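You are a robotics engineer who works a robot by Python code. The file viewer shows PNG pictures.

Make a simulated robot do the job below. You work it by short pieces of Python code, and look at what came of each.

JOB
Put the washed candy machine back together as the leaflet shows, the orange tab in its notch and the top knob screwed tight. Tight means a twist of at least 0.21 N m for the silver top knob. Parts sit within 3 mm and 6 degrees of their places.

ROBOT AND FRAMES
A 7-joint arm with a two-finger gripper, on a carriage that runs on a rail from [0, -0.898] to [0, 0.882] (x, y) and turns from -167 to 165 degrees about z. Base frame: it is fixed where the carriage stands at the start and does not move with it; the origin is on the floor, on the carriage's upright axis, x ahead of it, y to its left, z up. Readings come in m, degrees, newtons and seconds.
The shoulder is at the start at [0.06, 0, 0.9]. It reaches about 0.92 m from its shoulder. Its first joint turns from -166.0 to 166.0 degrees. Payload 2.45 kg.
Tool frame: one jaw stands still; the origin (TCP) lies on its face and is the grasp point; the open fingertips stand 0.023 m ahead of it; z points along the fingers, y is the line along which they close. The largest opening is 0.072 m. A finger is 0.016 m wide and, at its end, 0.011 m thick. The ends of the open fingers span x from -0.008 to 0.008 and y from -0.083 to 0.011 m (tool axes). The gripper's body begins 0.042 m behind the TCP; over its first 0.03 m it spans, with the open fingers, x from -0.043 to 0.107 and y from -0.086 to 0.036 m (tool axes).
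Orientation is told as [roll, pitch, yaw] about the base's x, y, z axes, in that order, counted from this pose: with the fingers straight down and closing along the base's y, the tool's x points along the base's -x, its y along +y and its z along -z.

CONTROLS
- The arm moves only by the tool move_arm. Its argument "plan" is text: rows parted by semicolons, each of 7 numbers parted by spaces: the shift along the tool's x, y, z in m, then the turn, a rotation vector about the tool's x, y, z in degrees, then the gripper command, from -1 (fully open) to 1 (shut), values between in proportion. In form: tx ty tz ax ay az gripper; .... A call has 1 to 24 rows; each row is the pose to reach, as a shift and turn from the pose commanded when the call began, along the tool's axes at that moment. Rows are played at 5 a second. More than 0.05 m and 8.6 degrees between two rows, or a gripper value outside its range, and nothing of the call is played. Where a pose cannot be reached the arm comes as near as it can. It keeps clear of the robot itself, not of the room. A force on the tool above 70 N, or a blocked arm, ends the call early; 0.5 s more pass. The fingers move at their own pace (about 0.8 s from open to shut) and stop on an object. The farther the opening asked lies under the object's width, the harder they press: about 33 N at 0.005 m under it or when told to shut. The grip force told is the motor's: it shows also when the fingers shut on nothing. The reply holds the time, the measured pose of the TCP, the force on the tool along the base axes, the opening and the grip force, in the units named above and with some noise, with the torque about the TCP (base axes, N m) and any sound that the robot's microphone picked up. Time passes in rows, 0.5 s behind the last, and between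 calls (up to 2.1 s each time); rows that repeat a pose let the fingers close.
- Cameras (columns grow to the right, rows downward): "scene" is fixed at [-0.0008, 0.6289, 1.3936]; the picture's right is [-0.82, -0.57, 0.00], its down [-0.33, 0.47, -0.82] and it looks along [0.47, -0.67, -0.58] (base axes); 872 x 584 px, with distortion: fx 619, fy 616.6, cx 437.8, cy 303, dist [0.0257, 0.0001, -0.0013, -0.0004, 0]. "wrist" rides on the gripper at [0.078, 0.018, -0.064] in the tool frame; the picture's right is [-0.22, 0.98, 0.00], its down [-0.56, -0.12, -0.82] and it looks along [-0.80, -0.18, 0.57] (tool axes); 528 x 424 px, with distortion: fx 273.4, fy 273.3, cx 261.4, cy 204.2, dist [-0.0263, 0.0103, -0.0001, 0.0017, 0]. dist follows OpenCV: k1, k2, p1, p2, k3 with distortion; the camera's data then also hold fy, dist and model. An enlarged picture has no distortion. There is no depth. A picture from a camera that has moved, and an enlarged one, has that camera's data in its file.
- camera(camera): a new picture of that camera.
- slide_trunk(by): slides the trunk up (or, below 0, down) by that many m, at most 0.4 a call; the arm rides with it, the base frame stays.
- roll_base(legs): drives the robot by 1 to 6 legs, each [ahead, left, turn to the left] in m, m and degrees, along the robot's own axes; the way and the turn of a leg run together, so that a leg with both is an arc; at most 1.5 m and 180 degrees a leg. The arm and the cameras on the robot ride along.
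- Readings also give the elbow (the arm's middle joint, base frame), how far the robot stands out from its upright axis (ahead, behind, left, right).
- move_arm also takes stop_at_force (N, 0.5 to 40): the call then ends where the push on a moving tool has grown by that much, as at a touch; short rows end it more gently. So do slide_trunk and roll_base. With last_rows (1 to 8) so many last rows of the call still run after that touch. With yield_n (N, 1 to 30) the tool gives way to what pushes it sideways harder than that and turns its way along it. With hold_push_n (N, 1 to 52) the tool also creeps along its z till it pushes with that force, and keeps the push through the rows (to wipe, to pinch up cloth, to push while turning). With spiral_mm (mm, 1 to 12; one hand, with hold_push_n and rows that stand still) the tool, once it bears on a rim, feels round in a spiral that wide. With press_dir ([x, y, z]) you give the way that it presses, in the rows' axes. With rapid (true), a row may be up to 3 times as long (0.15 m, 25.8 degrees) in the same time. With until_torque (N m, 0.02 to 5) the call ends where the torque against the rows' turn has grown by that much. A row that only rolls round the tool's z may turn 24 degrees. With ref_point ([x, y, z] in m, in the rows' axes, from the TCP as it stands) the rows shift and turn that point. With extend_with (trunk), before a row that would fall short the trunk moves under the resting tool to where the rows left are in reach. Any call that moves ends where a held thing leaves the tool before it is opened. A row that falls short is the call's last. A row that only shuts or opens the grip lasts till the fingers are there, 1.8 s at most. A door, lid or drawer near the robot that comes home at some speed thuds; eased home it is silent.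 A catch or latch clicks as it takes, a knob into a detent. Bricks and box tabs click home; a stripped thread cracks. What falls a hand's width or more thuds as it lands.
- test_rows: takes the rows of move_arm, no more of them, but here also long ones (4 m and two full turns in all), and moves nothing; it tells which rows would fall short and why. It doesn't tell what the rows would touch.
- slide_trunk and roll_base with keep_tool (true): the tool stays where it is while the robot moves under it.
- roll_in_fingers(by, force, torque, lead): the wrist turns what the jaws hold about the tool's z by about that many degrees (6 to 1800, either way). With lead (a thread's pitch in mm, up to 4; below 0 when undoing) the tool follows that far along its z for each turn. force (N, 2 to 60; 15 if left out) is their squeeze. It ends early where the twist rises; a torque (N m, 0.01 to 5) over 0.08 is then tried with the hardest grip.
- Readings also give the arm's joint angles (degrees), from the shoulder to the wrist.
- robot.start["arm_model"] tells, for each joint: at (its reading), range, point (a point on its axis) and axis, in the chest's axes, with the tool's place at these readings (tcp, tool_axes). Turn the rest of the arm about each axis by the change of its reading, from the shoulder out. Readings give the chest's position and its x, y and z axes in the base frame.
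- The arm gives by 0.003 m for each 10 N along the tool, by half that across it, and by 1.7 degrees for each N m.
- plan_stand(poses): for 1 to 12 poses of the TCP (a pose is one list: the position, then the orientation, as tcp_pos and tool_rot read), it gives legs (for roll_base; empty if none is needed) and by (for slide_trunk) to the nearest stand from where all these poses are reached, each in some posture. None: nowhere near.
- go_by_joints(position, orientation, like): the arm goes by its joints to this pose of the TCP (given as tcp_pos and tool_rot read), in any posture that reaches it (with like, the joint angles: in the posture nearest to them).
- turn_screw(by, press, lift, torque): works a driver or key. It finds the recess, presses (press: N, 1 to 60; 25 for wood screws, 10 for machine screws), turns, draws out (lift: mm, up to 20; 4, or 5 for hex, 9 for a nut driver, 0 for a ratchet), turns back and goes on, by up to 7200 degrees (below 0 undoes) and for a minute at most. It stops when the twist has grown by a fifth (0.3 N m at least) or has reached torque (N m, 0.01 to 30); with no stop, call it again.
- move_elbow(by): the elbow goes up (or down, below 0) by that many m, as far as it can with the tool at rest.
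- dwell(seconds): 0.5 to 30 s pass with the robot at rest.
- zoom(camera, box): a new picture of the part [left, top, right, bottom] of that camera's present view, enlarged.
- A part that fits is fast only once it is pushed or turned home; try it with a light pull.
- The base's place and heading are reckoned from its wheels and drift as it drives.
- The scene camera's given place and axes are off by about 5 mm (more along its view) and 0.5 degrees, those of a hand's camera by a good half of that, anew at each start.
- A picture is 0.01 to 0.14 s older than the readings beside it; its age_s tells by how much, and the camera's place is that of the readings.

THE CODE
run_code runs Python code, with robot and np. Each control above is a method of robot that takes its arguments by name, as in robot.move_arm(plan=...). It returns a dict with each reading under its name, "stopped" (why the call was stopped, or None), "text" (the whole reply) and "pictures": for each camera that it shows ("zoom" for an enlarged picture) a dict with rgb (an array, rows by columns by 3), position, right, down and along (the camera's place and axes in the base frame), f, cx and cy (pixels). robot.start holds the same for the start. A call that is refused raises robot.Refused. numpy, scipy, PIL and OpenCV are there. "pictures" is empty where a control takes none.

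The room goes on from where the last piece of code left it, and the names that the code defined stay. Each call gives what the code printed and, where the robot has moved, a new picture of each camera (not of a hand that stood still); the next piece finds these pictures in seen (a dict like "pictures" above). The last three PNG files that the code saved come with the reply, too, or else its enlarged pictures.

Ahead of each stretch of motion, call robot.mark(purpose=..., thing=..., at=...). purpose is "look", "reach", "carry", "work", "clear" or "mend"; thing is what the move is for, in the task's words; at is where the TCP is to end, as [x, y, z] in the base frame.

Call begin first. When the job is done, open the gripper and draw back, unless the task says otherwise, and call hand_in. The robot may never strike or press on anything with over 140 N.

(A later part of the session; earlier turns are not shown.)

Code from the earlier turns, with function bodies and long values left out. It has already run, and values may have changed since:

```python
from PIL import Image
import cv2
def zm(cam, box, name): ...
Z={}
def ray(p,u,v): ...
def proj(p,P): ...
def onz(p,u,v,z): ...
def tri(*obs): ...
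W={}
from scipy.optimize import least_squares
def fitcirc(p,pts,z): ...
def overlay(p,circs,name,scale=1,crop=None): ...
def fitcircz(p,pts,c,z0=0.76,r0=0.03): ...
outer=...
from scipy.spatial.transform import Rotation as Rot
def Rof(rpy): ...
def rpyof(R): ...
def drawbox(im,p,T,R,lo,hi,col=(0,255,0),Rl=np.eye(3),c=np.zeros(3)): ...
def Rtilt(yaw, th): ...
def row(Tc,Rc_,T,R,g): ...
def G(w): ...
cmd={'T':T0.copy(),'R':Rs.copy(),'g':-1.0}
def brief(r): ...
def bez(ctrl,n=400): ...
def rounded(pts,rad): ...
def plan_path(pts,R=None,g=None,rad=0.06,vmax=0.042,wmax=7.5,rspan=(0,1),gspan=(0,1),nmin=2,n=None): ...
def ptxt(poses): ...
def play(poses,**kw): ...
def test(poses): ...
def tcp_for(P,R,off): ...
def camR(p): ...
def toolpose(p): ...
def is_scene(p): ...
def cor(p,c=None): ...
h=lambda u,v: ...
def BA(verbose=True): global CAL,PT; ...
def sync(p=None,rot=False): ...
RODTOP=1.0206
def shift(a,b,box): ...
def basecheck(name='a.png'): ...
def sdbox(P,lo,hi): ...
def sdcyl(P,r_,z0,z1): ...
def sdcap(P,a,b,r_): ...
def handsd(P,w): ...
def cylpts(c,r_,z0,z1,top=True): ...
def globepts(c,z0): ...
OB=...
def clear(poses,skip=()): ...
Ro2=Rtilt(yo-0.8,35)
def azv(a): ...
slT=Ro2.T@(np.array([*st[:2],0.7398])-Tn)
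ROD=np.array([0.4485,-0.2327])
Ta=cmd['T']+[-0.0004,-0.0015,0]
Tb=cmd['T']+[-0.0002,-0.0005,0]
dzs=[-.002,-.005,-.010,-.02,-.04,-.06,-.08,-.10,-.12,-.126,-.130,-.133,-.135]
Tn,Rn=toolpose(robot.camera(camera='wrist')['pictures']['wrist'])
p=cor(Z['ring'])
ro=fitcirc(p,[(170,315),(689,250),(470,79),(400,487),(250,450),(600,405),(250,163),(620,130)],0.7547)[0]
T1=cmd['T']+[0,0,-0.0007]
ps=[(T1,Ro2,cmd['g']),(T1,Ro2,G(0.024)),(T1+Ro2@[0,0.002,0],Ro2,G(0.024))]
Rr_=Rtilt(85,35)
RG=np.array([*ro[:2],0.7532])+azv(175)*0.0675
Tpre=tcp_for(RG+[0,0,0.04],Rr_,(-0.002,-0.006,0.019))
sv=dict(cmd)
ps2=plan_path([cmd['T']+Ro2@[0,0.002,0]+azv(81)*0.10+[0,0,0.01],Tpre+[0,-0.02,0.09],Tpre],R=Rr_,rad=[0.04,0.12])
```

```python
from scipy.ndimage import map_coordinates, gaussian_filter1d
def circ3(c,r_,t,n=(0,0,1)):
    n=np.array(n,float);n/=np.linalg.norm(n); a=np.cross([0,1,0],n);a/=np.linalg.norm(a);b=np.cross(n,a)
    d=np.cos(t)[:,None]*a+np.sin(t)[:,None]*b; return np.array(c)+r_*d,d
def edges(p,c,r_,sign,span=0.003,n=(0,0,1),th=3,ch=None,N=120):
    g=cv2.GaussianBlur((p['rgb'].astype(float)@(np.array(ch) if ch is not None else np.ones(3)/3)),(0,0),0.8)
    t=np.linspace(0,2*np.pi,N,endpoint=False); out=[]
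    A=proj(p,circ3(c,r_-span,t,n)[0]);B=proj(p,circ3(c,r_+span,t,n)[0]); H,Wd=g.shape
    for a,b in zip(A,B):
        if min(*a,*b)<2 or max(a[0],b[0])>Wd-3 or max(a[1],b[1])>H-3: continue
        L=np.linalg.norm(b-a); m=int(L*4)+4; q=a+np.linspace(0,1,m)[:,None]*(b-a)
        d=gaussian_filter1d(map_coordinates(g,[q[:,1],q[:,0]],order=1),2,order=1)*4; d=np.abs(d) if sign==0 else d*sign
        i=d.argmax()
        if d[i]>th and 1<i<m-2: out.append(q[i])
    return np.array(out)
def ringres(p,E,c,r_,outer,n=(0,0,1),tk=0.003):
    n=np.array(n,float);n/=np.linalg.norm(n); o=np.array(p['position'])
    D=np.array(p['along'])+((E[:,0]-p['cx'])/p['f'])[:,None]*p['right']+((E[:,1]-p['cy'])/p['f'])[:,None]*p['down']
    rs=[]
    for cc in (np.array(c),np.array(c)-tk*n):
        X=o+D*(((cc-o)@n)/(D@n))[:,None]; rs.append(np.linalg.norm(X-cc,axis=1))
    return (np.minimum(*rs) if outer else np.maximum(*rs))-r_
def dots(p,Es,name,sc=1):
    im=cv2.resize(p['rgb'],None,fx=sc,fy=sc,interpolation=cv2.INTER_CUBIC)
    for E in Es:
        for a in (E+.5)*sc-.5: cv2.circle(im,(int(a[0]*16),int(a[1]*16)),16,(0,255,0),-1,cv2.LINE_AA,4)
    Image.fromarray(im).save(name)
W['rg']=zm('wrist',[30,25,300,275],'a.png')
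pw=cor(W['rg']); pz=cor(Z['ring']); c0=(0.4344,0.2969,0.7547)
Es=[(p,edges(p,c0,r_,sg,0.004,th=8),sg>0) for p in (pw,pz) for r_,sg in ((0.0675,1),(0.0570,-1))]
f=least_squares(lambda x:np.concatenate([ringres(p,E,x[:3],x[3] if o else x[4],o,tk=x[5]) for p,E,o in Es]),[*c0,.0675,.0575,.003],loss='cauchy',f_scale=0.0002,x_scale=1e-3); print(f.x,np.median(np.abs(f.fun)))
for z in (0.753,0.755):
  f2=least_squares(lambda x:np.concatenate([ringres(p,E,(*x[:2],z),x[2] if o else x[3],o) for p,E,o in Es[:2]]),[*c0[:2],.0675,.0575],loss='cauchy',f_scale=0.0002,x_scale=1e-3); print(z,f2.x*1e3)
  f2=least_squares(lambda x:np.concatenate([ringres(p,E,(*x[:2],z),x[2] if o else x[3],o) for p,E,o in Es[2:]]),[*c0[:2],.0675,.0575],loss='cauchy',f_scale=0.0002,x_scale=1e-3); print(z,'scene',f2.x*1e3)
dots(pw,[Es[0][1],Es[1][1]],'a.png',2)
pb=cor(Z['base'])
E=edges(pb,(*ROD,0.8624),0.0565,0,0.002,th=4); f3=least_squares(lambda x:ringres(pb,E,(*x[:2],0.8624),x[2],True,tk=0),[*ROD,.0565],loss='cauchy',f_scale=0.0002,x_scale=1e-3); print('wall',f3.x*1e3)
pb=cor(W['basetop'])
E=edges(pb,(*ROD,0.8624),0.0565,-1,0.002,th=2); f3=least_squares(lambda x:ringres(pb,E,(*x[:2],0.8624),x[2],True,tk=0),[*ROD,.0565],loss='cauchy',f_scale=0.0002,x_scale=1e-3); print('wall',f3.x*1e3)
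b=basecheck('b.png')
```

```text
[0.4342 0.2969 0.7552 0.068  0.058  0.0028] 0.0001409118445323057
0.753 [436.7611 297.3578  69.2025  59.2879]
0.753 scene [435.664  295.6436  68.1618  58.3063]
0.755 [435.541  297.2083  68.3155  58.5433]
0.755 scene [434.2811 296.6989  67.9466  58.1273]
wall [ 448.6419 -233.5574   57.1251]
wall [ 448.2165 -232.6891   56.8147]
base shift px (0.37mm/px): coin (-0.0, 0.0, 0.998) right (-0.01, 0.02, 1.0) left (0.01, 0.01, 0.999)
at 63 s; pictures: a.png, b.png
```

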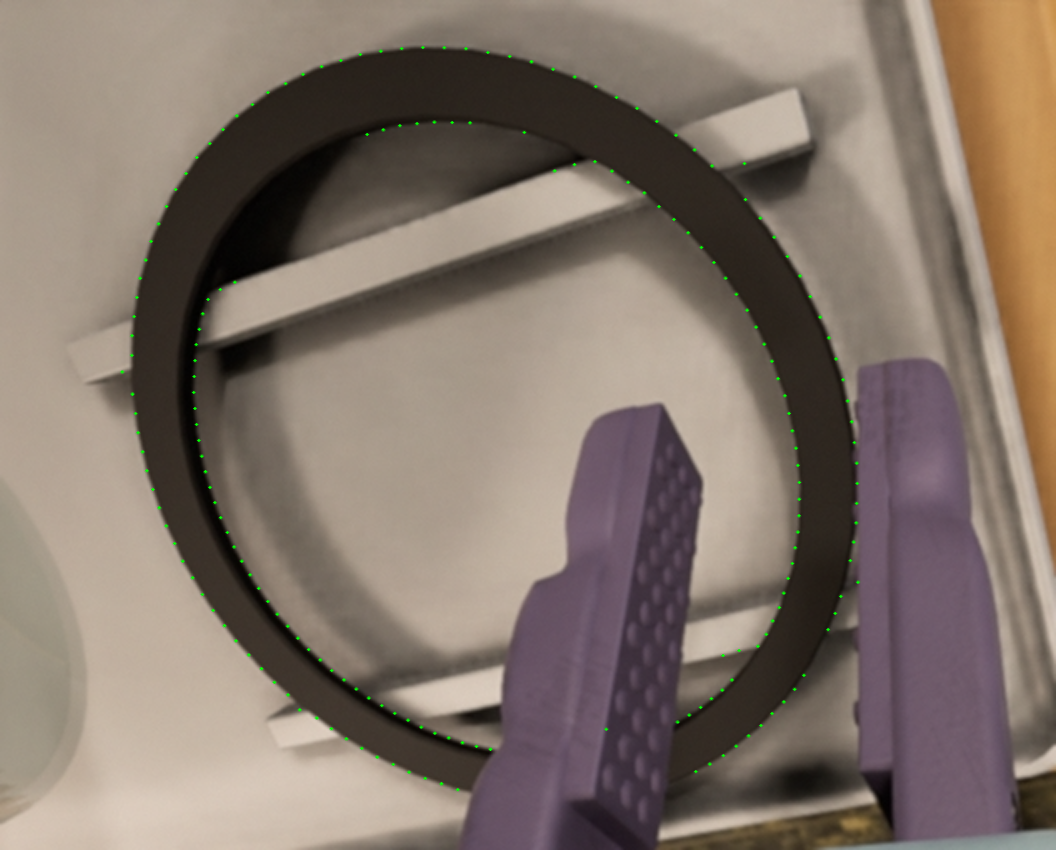

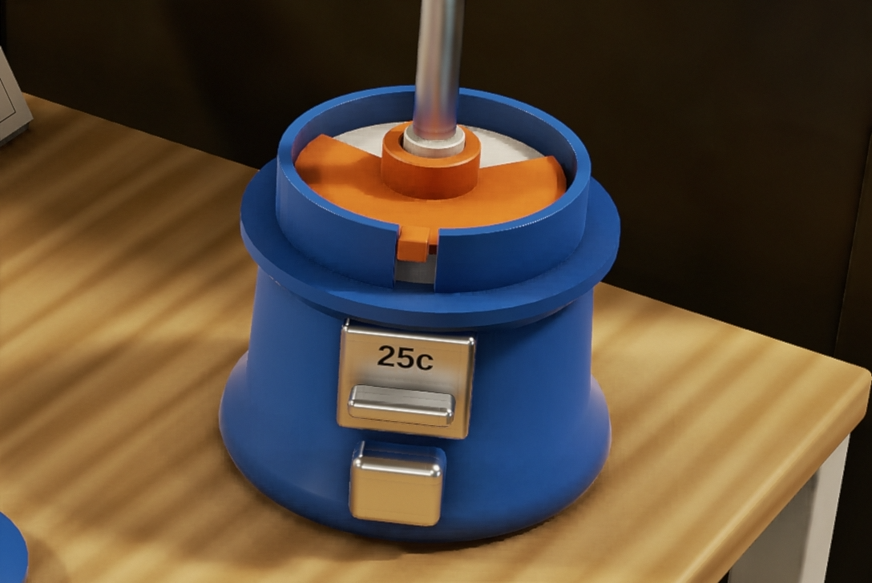

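```python
RG=np.array([0.4352,0.2971,0.7538])+azv(175)*0.068
Tg=tcp_for(RG,Rr_,(-0.0041,-0.0008,0.0207))
ps=plan_path([Tg+Rr_@[0,0.0035,0]+[0,0,0.004],Tg],vmax=0.012,rad=0.012)
ps+=[(Tg,Rr_,1.0)]*2
robot.mark(purpose='reach',thing='black ring',at=list(map(float,Tg)))
r=play(ps)
W['rg2']=zm('wrist',[0,0,310,290],'a.png')
print(toolpose(W['rg2'])[0]-Tg)
```

```text
{'time': 65.4, 'tcp_pos': [0.3681, 0.3105, 0.7723], 'tool_rot': [-0.1, 35.0, 85.1], 'wrist_force': [0.3, -0.1, 0.7], 'wrist_torque': [-0.02, -0.03, -0.01], 'width': 0.008, 'gripper_force': 33.3, 'joint angles': [-90.1, 62.0, -60.9, 102.1, 3.4, 81.4, -88.6], 'stopped': None}
  EXTRA {'mean force': [-0.15, -0.26, 0.38], "joints allow a turn about the tool's z of": [350.0, -140.0]}
  meas-cmd mm [ 0.6961 -1.0784 -0.8081] deg [-0.0071 -0.0816  0.1574]
[ 0.0009 -0.0005 -0.0002]
at 65 s; pictures: scene, wrist, a.png
```

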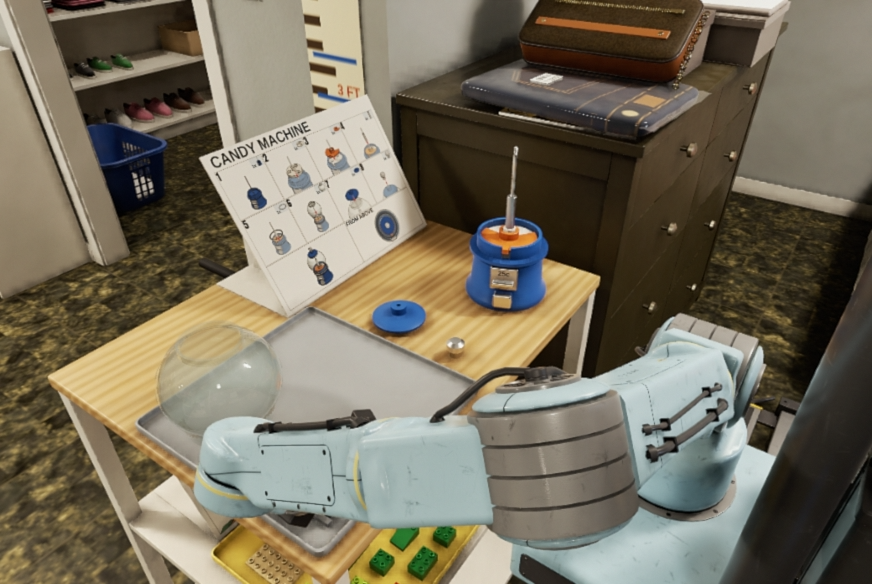

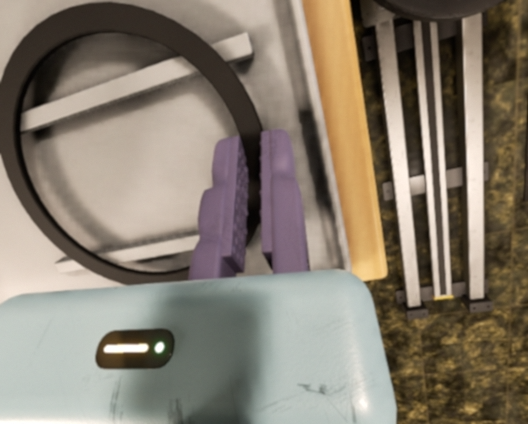

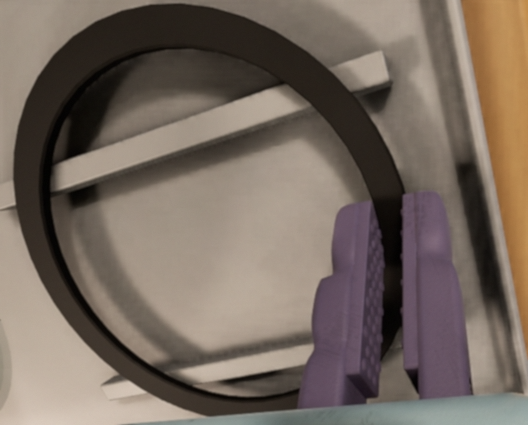

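```python
pw=cor(W['rg2']); Tn,Rn=toolpose(W['rg2']); c0=(0.4355,0.2971,0.7555)
Es=[(pw,edges(pw,c0,r_,sg,0.004,th=8),sg>0) for r_,sg in ((0.068,1),(0.0575,-1))]
f=least_squares(lambda x:np.concatenate([ringres(p,E,x[:3],.068 if o else .0582,o,n=(x[3],x[4],1)) for p,E,o in Es]),[*c0,0,0],loss='cauchy',f_scale=0.0002,x_scale=1e-3); print(f.x)
rgT=Rr_.T@(f.x[:3]-Tn); print(rgT)   # centre of ring's top face
Th=tcp_for((*ROD,RODTOP+0.012),Rr_,rgT)
ps=plan_path([cmd['T']+[0,0,0.12],(Th[0],-0.04,Th[2]+0.035),Th+[0,0,0.03],Th],rad=[0.09,0.12,0.03])
clear(ps); test(ps)
for T,_,_ in ps[-8:]: print(T+Rr_@rgT-[*ROD,RODTOP])
robot.mark(purpose='carry',thing='black ring',at=list(map(float,tcp_for((*ROD,0.868),Rr_,rgT))))
r=play(ps)
W['rh']=zm('wrist',[0,0,310,290],'a.png')
Z['rh']=zm('scene',[455,100,575,190],'b.png')
print(toolpose(W['rh'])[0]-Th)
```

```text
[ 0.4337  0.2927  0.7551 -0.0008  0.0007]
[ 0.0002 -0.0668  0.0218]
{}
20 every row is in reach
[-0.0019  0.2052  0.0234]
[-0.0009  0.1672  0.0351]
[-0.0002  0.1281  0.0425]
[-0.      0.0884  0.0445]
[0.     0.0486 0.0434]
[0.     0.0148 0.04  ]
[0.     0.0008 0.0233]
[0.    0.    0.012]
{'time': 69.9, 'tcp_pos': [0.3818, -0.2138, 1.0486], 'tool_rot': [0.0, 35.0, 85.1], 'wrist_force': [-0.5, -0.7, 1.0], 'wrist_torque': [0.0, 0.01, 0.02], 'width': 0.008, 'gripper_force': 33.1, 'joint angles': [-85.3, -1.6, -102.3, 115.8, -61.6, 73.6, -103.5], 'stopped': None}
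  EXTRA {"joints allow a turn about the tool's z of": [270.0, -70.0]}
  meas-cmd mm [-1.2716  0.4383 -1.7715] deg [-0.  -0.   0.1]
[-0.0008  0.0004 -0.0018]
at 70 s; pictures: scene, wrist, a.png, b.png
```

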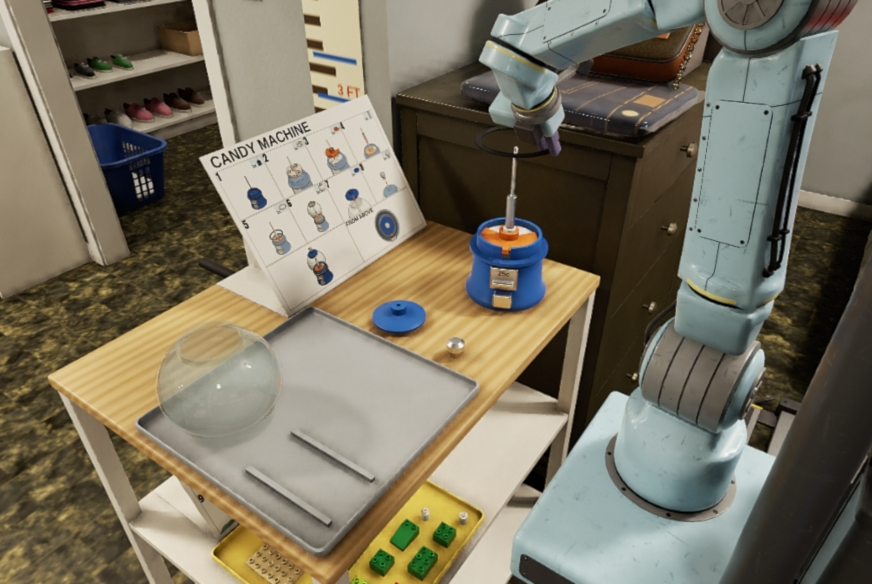

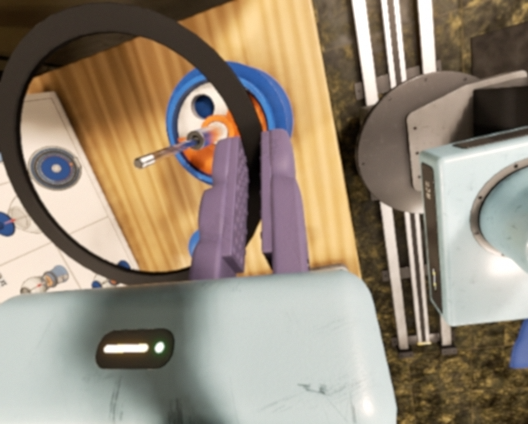

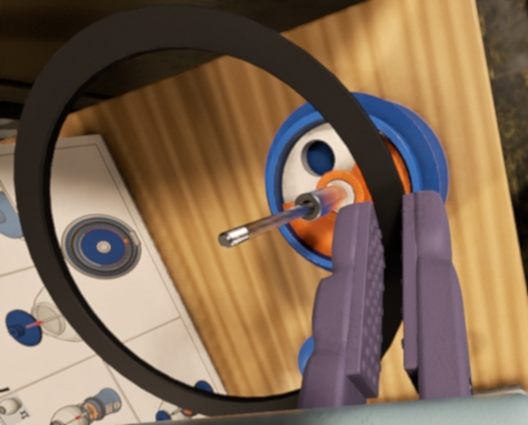

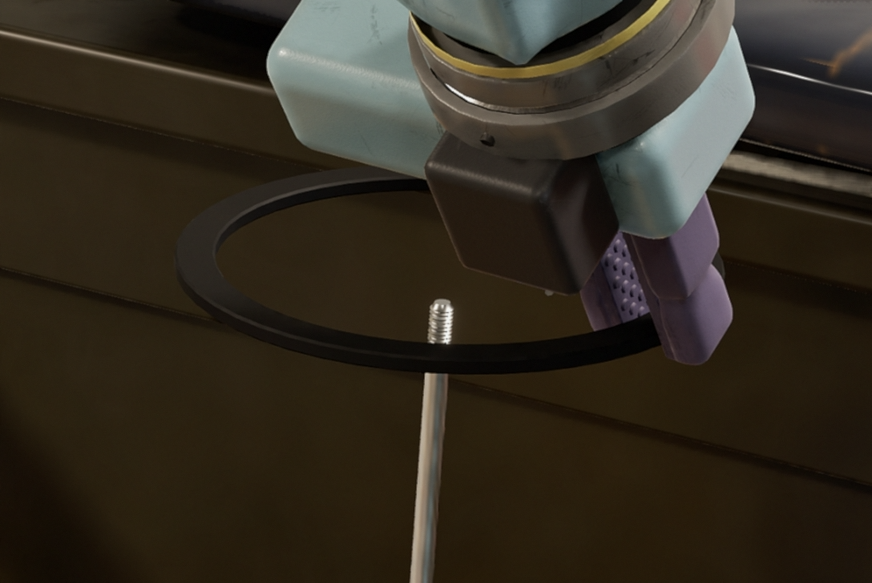

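```python
Rr2=Rot.from_rotvec(azv(85)*np.radians(5)).as_matrix()@Rr_
Tl=tcp_for((*ROD,0.8745),Rr2,rgT)
ps=plan_path([Tl],R=Rr2,vmax=0.02)
ps.insert(-1,(Tl+[0,0,0.0015],Rr2,cmd['g']))
clear(ps); test(ps)
r=play(ps)
W['rl']=zm('wrist',[0,0,310,290],'a.png')
Z['rl']=zm('scene',[455,190,565,275],'b.png')
print(toolpose(W['rl'])[0]-Tl)
```

```text
{('rod', 'body'): (0.0178, 5), ('wall', 'mov'): (0.0108, 11), ('sleeve', 'body'): (0.0136, 11), ('wall', 'fix'): (0.0161, 11)}
12 every row is in reach
{'time': 72.8, 'tcp_pos': [0.3843, -0.2144, 0.8971], 'tool_rot': [6.1, 35.0, 88.4], 'wrist_force': [0.6, -0.4, 0.9], 'wrist_torque': [-0.02, 0.02, 0.03], 'width': 0.008, 'gripper_force': 32.8, 'joint angles': [-111.4, -26.5, -116.7, 128.8, -90.3, 80.3, -71.7], 'stopped': None}
  EXTRA {"joints allow a turn about the tool's z of": [240.0, -100.0]}
  meas-cmd mm [-0.5677 -0.0046 -0.9249] deg [-0.1524  0.0072 -0.0944]
[-0.0011 -0.0005 -0.0011]
at 73 s; pictures: scene, wrist, a.png, b.png
```

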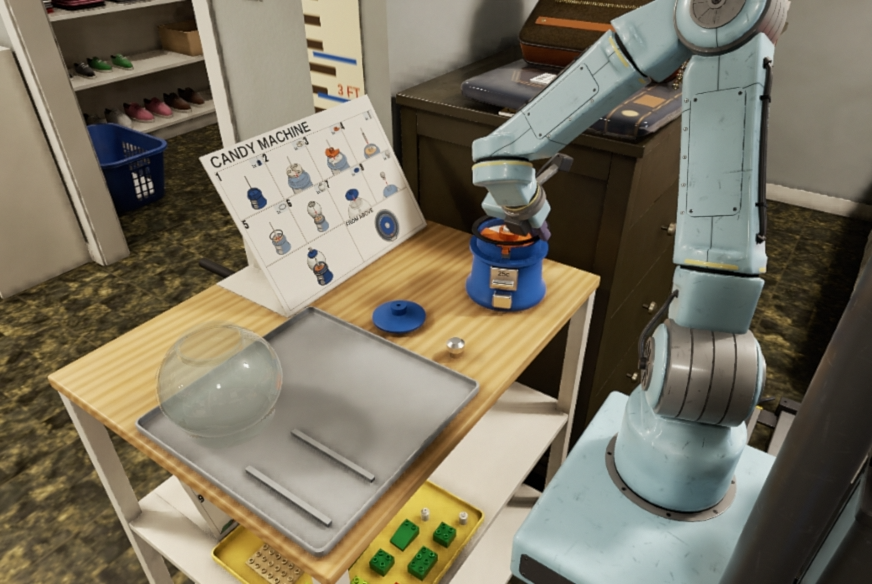

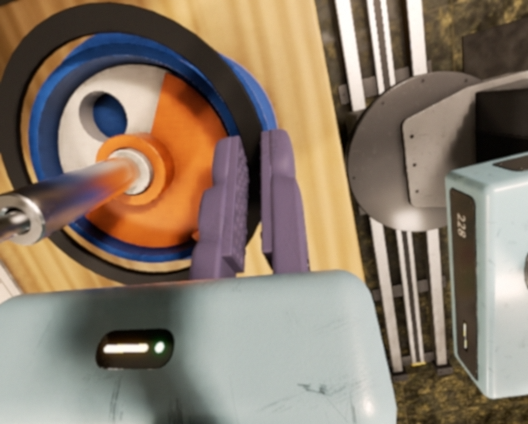

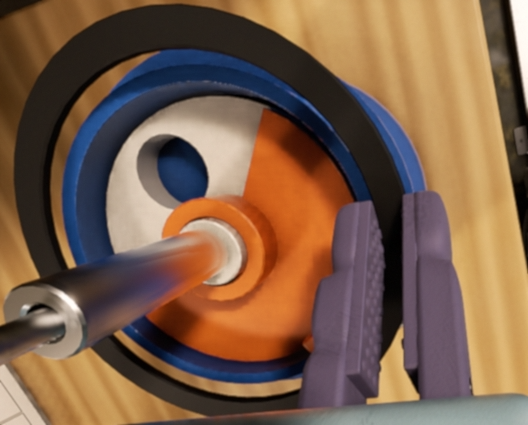

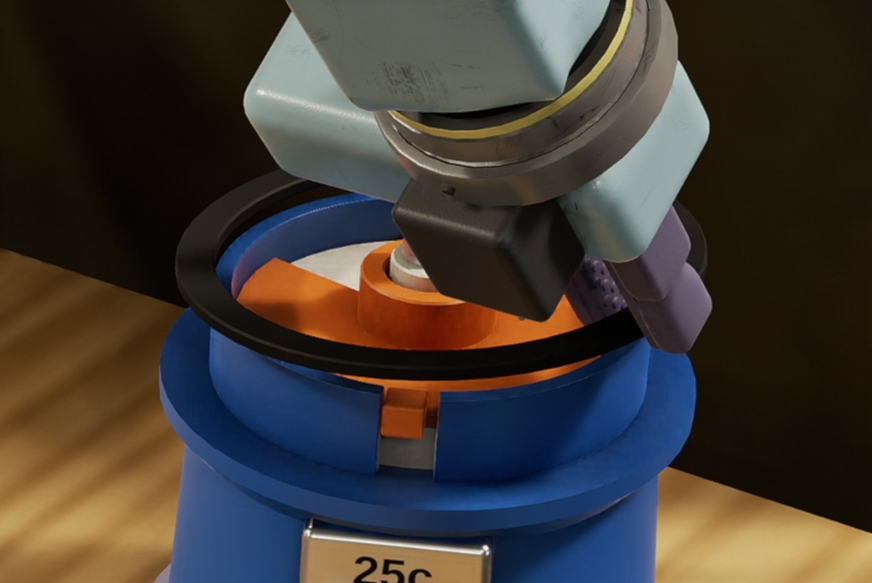

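```python
def ringwall(pic,name='a.png'):
    pw=cor(pic); Tn,Rn=toolpose(pic); c0=Tn+Rn@rgT; n0=Rn@Rr_.T@[0,0,1]
    Es=[(pw,edges(pw,c0-(0 if sg>0 else 0.002)*n0,r_,sg,0.0025,n=n0,th=8),sg>0) for r_,sg in ((0.068,1),(0.058,-1))]
    f=least_squares(lambda x:np.concatenate([ringres(p,E,x[:3],.068 if o else .0582,o,n=(x[3],x[4],1)) for p,E,o in Es]),[*c0,*n0[:2]],loss='cauchy',f_scale=0.0002,x_scale=1e-3); print('ring',f.x,'pred',c0,n0)
    E=edges(pw,(*ROD,0.8624),0.0565,1,0.003,th=8,ch=(1,0,-1)); f3=least_squares(lambda x:ringres(pw,E,x,0.057,True,tk=0),[*ROD,.8624],loss='cauchy',f_scale=0.0002,x_scale=1e-3); print('wall',f3.x)
    f4=least_squares(lambda x:ringres(pw,E,(*x,0.8624),0.057,True,tk=0),[*ROD],loss='cauchy',f_scale=0.0002,x_scale=1e-3); print('wall fixed z',f4.x)
    dots(pw,[Es[0][1],Es[1][1],E],name,2); return f.x,f3.x,f4.x
a=ringwall(W['rl'])
overlay(cor(W['rl']),[(*a[2],0.8624,0.057),(*a[2],0.8624,0.052)],'b.png',2)
```

```text
ring [ 0.4472 -0.2335  0.8735  0.0907 -0.0053] pred [ 0.4473 -0.2335  0.8735] [ 0.0862 -0.0039  0.9963]
wall [ 0.4485 -0.2334  0.8611]
wall fixed z [ 0.4471 -0.2336]
at 73 s; pictures: a.png, b.png
```

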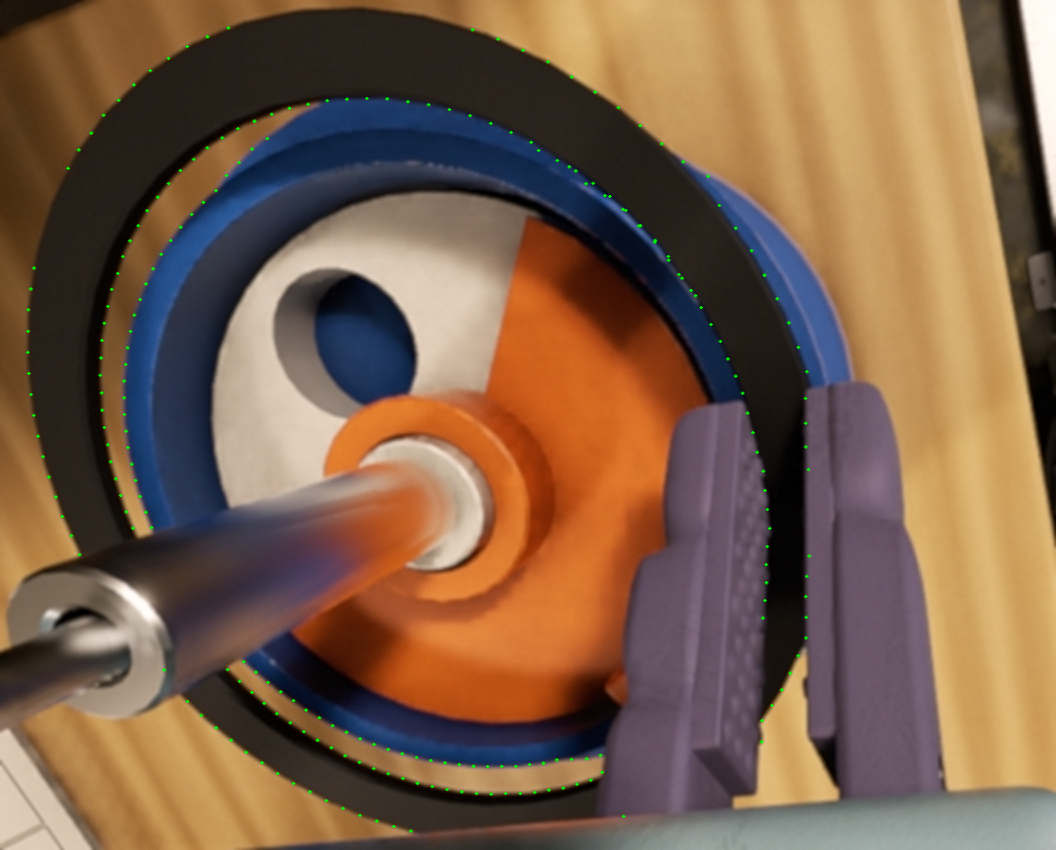

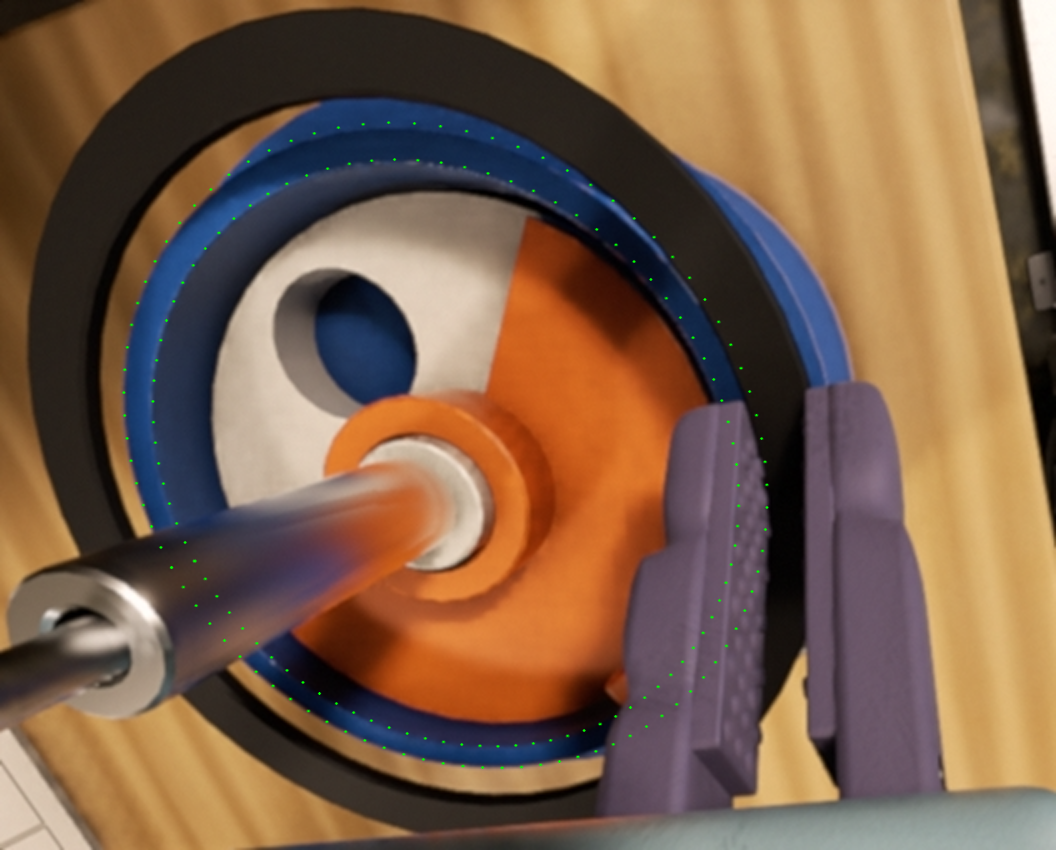

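```python
cs=[(0.0012,-0.0004,0.8725),(0.0012,-0.0004,0.870),(0.001,-0.0004,0.8675),(0.0003,-0.0004,0.8658),(-0.0003,-0.0004,0.8645)]
ps=[(tcp_for((ROD[0]+a,ROD[1]+b,z),Rr2,rgT),Rr2,1.0) for a,b,z in cs]
clear(ps)
r=play(ps,stop_at_force=6)
W['rl']=zm('wrist',[0,0,310,290],'a.png')
Z['rl']=zm('scene',[455,190,565,275],'b.png')
print(toolpose(W['rl'])[0]-ps[-1][0]); a=ringwall(W['rl'])
```

```text
{('rod', 'body'): (0.0174, 4), ('wall', 'fix'): (0.011, 3), ('wall', 'mov'): (0.001, 4), ('sleeve', 'body'): (0.0112, 4)}
{'time': 74.1, 'tcp_pos': [0.3848, -0.2133, 0.8872], 'tool_rot': [6.0, 35.2, 88.3], 'wrist_force': [0.3, -0.3, 3.4], 'wrist_torque': [-0.03, 0.03, 0.02], 'width': 0.008, 'gripper_force': 32.9, 'joint angles': [-112.5, -27.8, -117.5, 129.3, -91.9, 80.5, -69.9], 'stopped': None}
  EXTRA {"joints allow a turn about the tool's z of": [240.0, -100.0]}
  meas-cmd mm [ 0.2323  1.4954 -0.8249] deg [-0.3546 -0.069  -0.137 ]
[0.0001 0.0004 0.0006]
ring [ 0.448  -0.233   0.8651  0.0914 -0.003 ] pred [ 0.4483 -0.233   0.8652] [ 0.0869 -0.0032  0.9962]
wall [ 0.4481 -0.2328  0.8622]
wall fixed z [ 0.4479 -0.2328]
at 74 s; pictures: scene, wrist, b.png, a.png
```

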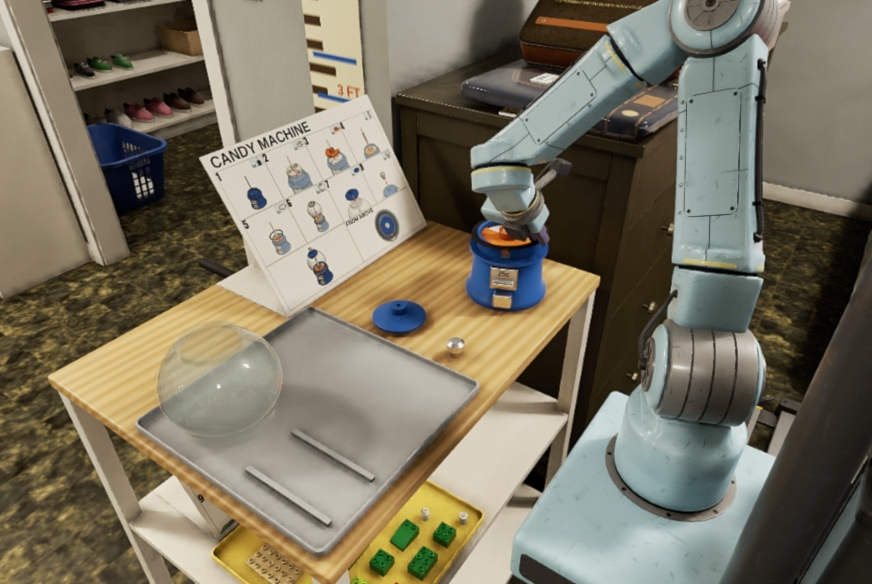

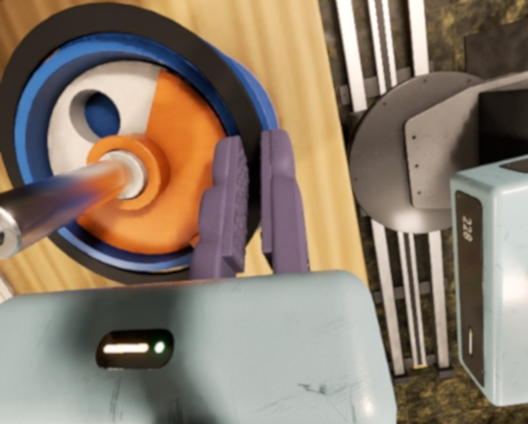

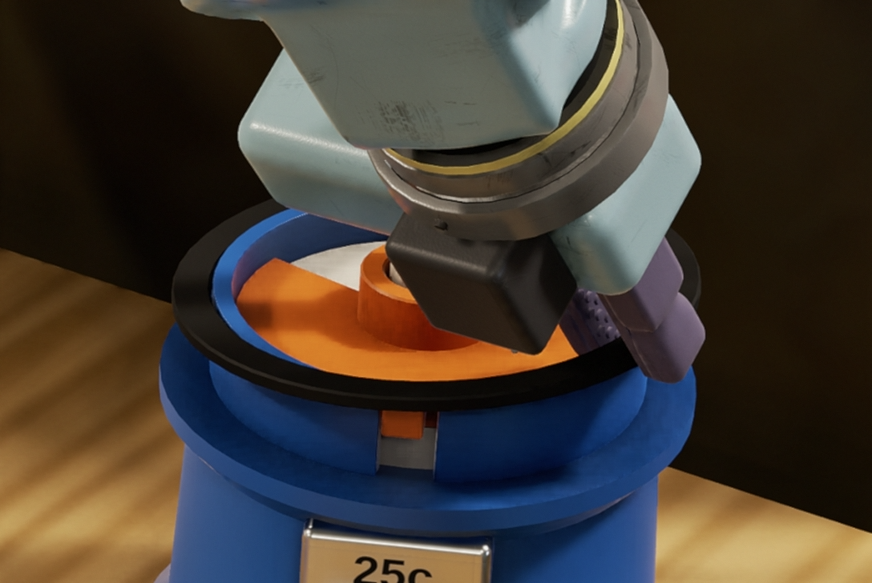

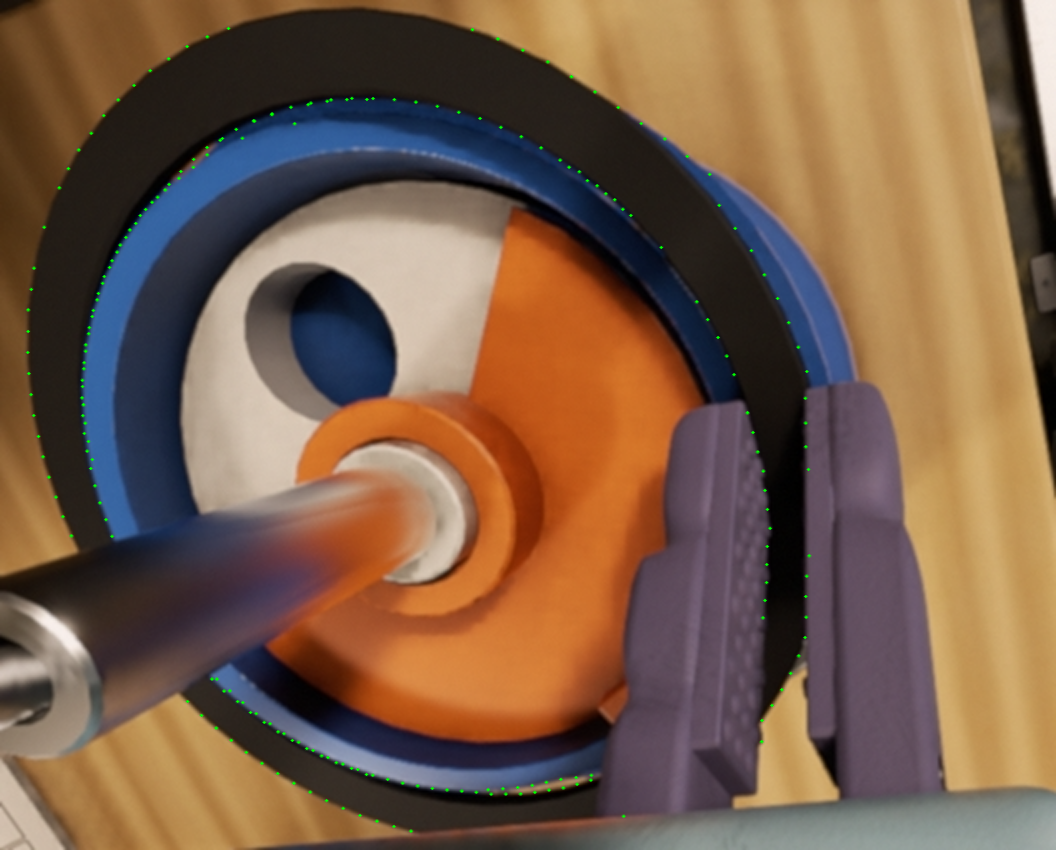

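```python
T1=cmd['T']+[-0.0004,0,0.0008]
robot.mark(purpose='clear',thing='black ring',at=list(map(float,T1)))
r=play([(T1,Rr2,1.0),(T1,Rr2,G(0.019))]); print(r['text'])
Z['rl']=zm('scene',[455,200,565,290],'b.png')
```

```text
{'time': 74.8, 'tcp_pos': [0.385, -0.2134, 0.8871], 'tool_rot': [6.4, 34.8, 88.5], 'wrist_force': [-0.2, 0.4, 0.8], 'wrist_torque': [0.04, -0.01, -0.02], 'width': 0.0189, 'gripper_force': 0.0, 'joint angles': [-112.4, -27.9, -117.4, 129.1, -91.4, 80.6, -70.5], 'stopped': None}
  EXTRA {"joints allow a turn about the tool's z of": [240.0, -100.0]}
  meas-cmd mm [ 0.8323  1.3954 -1.7249] deg [ 0.054   0.248  -0.1657]
time: 74.8
tcp_pos: [0.385, -0.2134, 0.8871]
tool_rot: [6.4, 34.8, 88.5]
wrist_force: [-0.2, 0.4, 0.8]
wrist_torque: [0.04, -0.01, -0.02]
width: 0.0189
gripper_force: 0.0
joint angles: [-112.4, -27.9, -117.4, 129.1, -91.4, 80.6, -70.5]
elbow: [0.1706, -0.1771, 1.249]
joints allow a turn about the tool's z of: [240.0, -100.0]
trunk travel left (down, up): [-0.383, 0.207]
robot x, y, heading: [0.0, 0.0006, -0.3]
stands out: [0.472, 0.228, 1.092, 1.108]
chest position: [-0.0012, -0.0008, 0.8994]
chest axes: [[1.0, 0.0, 0.0], [0.0, 1.0, 0.0], [0.0, 0.0, 1.0]]
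at 75 s; pictures: scene, wrist, b.png
```

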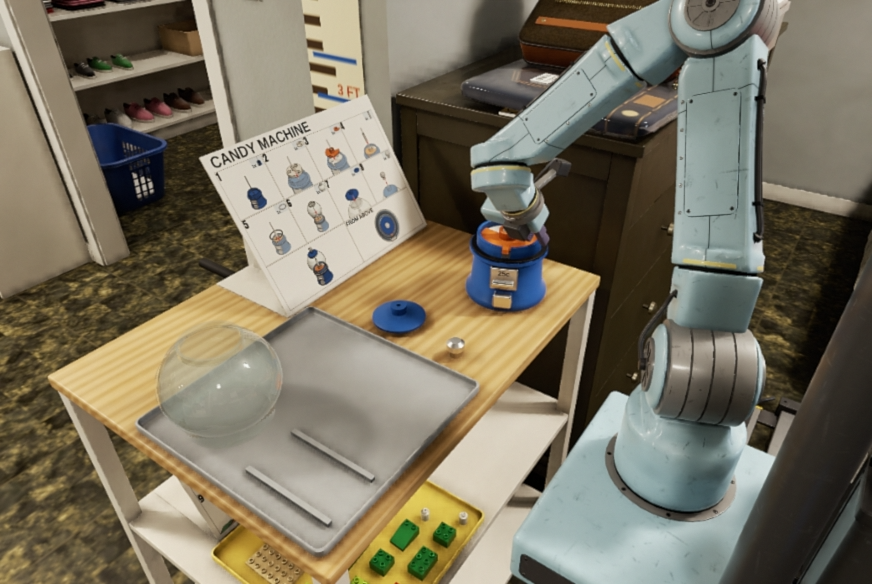

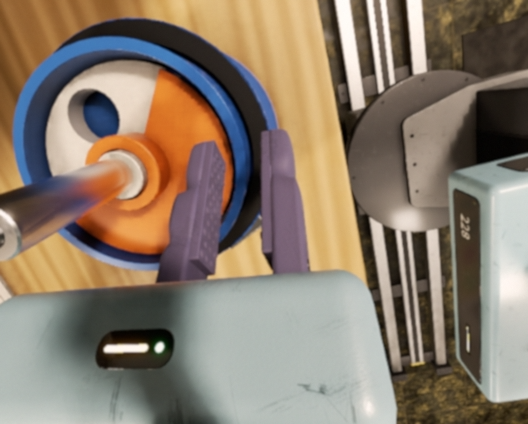

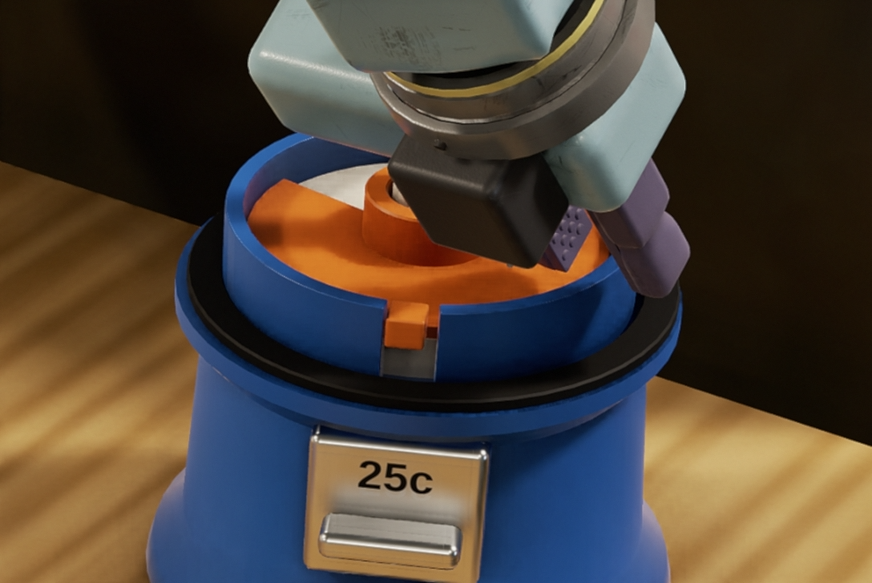

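```python
g=fitcirc(cor(Z['globe']),[(280,525),(330,560),(420,575),(500,562),(570,525),(615,478),(636,430)],0.7440);print(g)
print(fitcirc(cor(Z['g3']),[(200,430),(260,470),(370,492),(450,487),(560,456),(665,397),(735,325),(762,265),(560,87),(690,115),(400,112),(188,320)],0.744))
gt=fitcircz(cor(Z['g2']),outer,g[0][:2],0.88,0.04); print(gt)
GC=g[0][:2]; GZ=gt[0][0]
OB['globe']=globepts(GC,.744)
Rg=Rtilt(117,0)
Tpre=tcp_for((*GC,GZ+0.02),Rg,(0,-0.0427-0.005,0.0235))
ps=plan_path([cmd['T']+azv(88)*0.04+[0,0,0.05],Tpre+[-0.01,-0.02,0.08],Tpre],R=Rg,g=G(0.019),rad=[0.04,0.12],rspan=(0.18,0.9))
clear(ps)
Tup=tcp_for((*ROD,RODTOP+0.16),Rg,(0,-0.0427,0.0155))
test(ps+[(Tpre+[0,0,-0.028],Rg,1),(Tpre+[-.05,-0.1,0.2],Rg,1),(Tup,Rg,1),(Tup+[0,0,-0.2],Rg,1)])
```

```text
(array([0.6052, 0.2848, 0.0617]), np.float64(0.000916280554846334))
(array([0.6038, 0.2851, 0.0607]), np.float64(0.0019969382245119544))
(array([0.8845, 0.043 ]), np.float64(0.0009290168504158119))
{('rod', 'body'): (0.0187, 0), ('wall', 'fix'): (0.0125, 0), ('wall', 'mov'): (0.0076, 0), ('whub', 'mov'): (0.0194, 0), ('sleeve', 'body'): (0.0126, 0)}
21 would fall short: row 14, 15, 16, 17, 18, 19 (row 14: joint 1 at its end (1 is at the shoulder); short by 0.003 m and 1.0 degrees; another posture of the arm reaches the last pose; with extend_with the robot looks for a place from which the rows are in reach)
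at 75 s; pictures: scene, wrist
```

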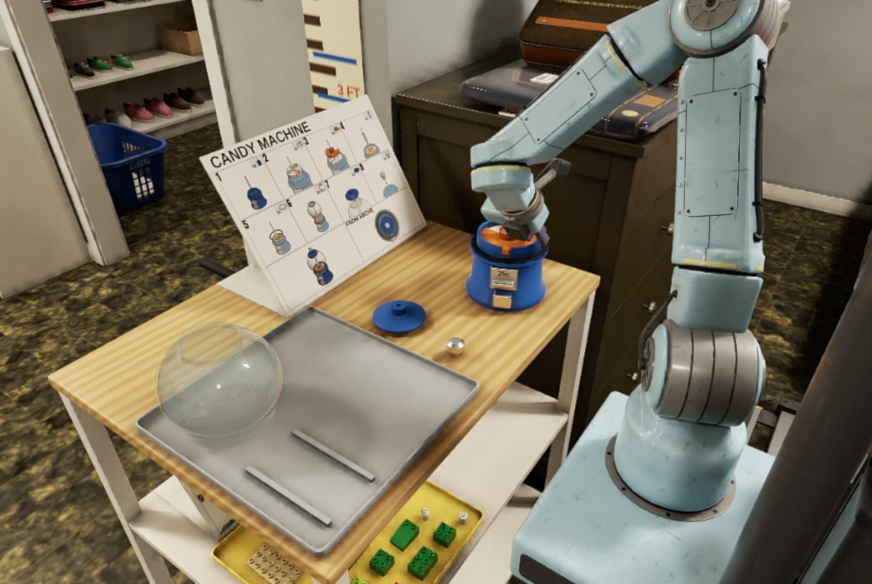

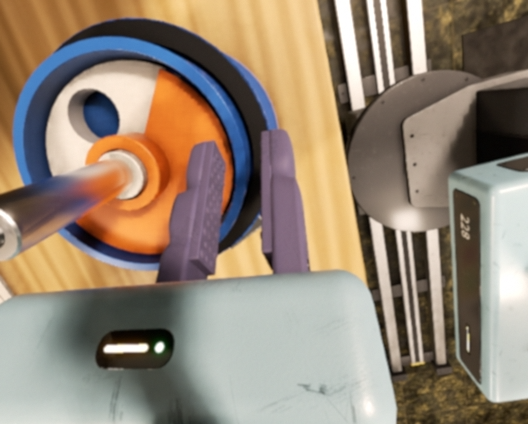

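```python
cand={}
for name,pts,rs in [('late',[cmd['T']+azv(88)*0.04+[0,0,0.05],Tpre+[-0.01,-0.02,0.08],Tpre],(0.45,0.95)),
                    ('near',[cmd['T']+azv(88)*0.04+[0,0,0.05],(0.40,0.05,0.99),Tpre+[-0.01,-0.01,0.07],Tpre],(0.4,0.95)),
                    ('near2',[cmd['T']+azv(88)*0.04+[0,0,0.05],(0.36,0.05,0.99),Tpre+[-0.01,-0.01,0.07],Tpre],(0.4,0.95))]:
    ps=plan_path(pts,R=Rg,g=G(0.019),rad=[0.04,0.12,0.06],rspan=rs); cand[name]=ps
    print(name); test(ps+[(Tpre+[0,0,-0.028],Rg,1),(Tup,Rg,1),(Tup+[0,0,-0.2],Rg,1)])
AM=robot.start['arm_model']
def FK(q,chest=(-0.0007,-0.0008,0.8995)):
    M=np.eye(4); pts=[]
    for i in range(7):
        a=np.array(AM['axis'][i]);a=a/np.linalg.norm(a);pt=np.array(AM['point'][i]); pts.append((M@[*pt,1])[:3]+chest)
        Ri=Rot.from_rotvec(a*np.radians(q[i]-AM['at'][i])).as_matrix(); A=np.eye(4);A[:3,:3]=Ri;A[:3,3]=pt-Ri@pt; M=M@A
    return (M@[*AM['tcp'],1])[:3]+chest, M[:3,:3]@np.array(AM['tool_axes']).T, np.array(pts)
T_,R_,P_=FK(r['joint angles']); print(T_,rpyof(R_),P_)
```

```text
late
20 would fall short: row 14, 15, 16, 17, 18, 19 (row 14: joint 1 at its end (1 is at the shoulder); short by 0.022 m and 3.0 degrees; another posture of the arm reaches the last pose; with extend_with the robot looks for a place from which the rows are in reach)
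near
20 would fall short: row 14, 15, 16, 17, 18, 19 (row 14: joint 1 at its end (1 is at the shoulder); short by 0.029 m and 4.0 degrees; another posture of the arm reaches the last pose; with extend_with the robot looks for a place from which the rows are in reach)
near2
21 would fall short: row 15, 16, 17, 18, 19, 20 (row 15: joint 1 at its end (1 is at the shoulder); short by 0.03 m and 4.0 degrees; another posture of the arm reaches the last pose; with extend_with the robot looks for a place from which the rows are in reach)
[ 0.3839 -0.215   0.888 ] [ 6.4157 34.768  88.5406] [[ 0.0593 -0.0008  0.7311]
 [ 0.0593 -0.0008  0.8995]
 [ 0.081  -0.0534  1.0071]
 [ 0.169  -0.1778  1.2499]
 [ 0.2648 -0.1663  1.1959]
 [ 0.4069 -0.1127  1.0362]
 [ 0.398  -0.1521  0.9791]]
at 75 s; pictures: scene, wrist
```

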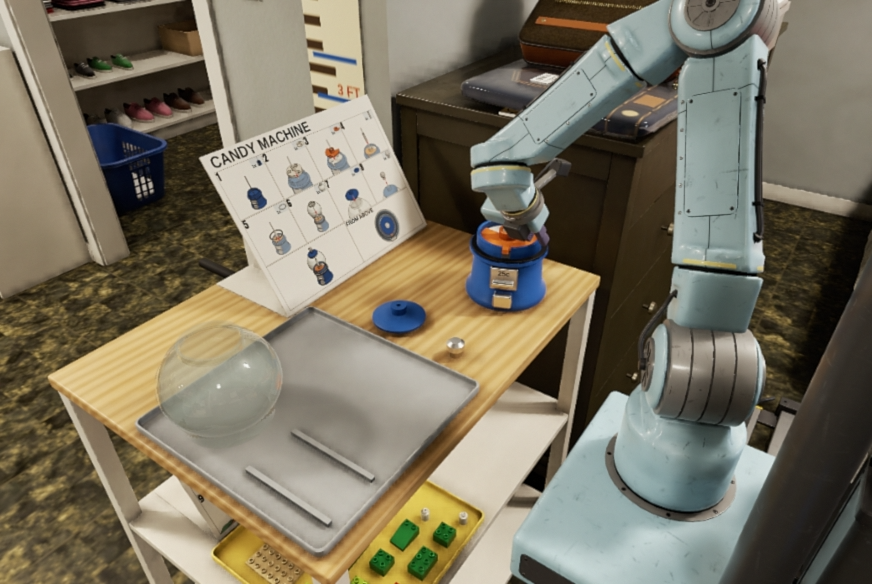

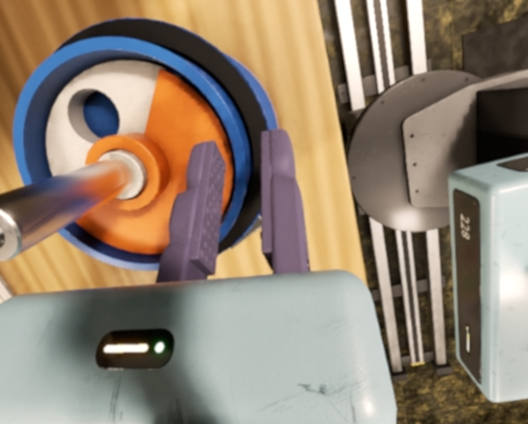

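```python
for name,pts,rs in [('hi',[cmd['T']+azv(88)*0.04+[0,0,0.17],Tpre+[-0.03,-0.04,0.12],Tpre],(0.3,0.95)),
                    ('hi2',[cmd['T']+azv(88)*0.05+[0,0,0.20],(0.44,0.2,1.08),Tpre+[0,0,0.06],Tpre],(0.3,0.95))]:
    ps=plan_path(pts,R=Rg,g=G(0.019),rad=[0.09,0.12,0.05],rspan=rs,vmax=0.046); cand[name]=ps
    print(name); clear(ps); test(ps+[(Tpre+[0,0,-0.028],Rg,1),(Tup,Rg,1),(Tup+[0,0,-0.2],Rg,1)])
def IK(T,R,q0,w=1e-4,chest=(-0.0007,-0.0008,0.8995)):
    lo,hi=np.array(AM['range']).T
    def f(q):
        t,rr,_=FK(q,chest); return np.r_[(t-T)*10,Rot.from_matrix(rr@R.T).as_rotvec()*2,w*(q-np.array(q0))]
    s=least_squares(f,np.clip(q0,lo+1,hi-1),bounds=(lo,hi)); return s.x,np.abs(s.fun[:6]).max()
print(IK(Tpre,Rg,[-55,35,-45,80,-30,70,-110]),IK(Tup,Rg,[-10,25,-45,70,-30,120,-150]))
```

```text
hi
{('rod', 'body'): (0.0179, 0), ('wall', 'fix'): (0.0126, 0), ('wall', 'mov'): (0.0081, 0), ('whub', 'mov'): (0.0194, 0), ('sleeve', 'body'): (0.0117, 0)}
21 would fall short: row 15, 16, 17, 18, 19, 20 (row 15: joint 1 at its end (1 is at the shoulder); short by 0.028 m and 3.0 degrees; another posture of the arm reaches the last pose; with extend_with the robot looks for a place from which the rows are in reach)
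hi2
{('rod', 'body'): (0.018, 0), ('wall', 'fix'): (0.0127, 0), ('wall', 'mov'): (0.0081, 0), ('whub', 'mov'): (0.0194, 0), ('sleeve', 'body'): (0.0118, 0)}
22 would fall short: row 15, 16, 17, 18, 19, 20, 21 (row 15: joint 1 at its end (1 is at the shoulder); short by 0.03 m and 3.0 degrees; another posture of the arm reaches the last pose; with extend_with the robot looks for a place from which the rows are in reach)
(array([ -43.9659,   36.3702,  -26.894 ,   81.3137,   -5.1652,   78.3939,
       -124.4384]), np.float64(1.000971690295154e-05)) (array([  85.7937,   33.8483,   96.4561,   70.7386,  -89.8283,  139.7476,
       -172.    ]), np.float64(0.023262169902402655))
at 75 s; pictures: scene, wrist
```

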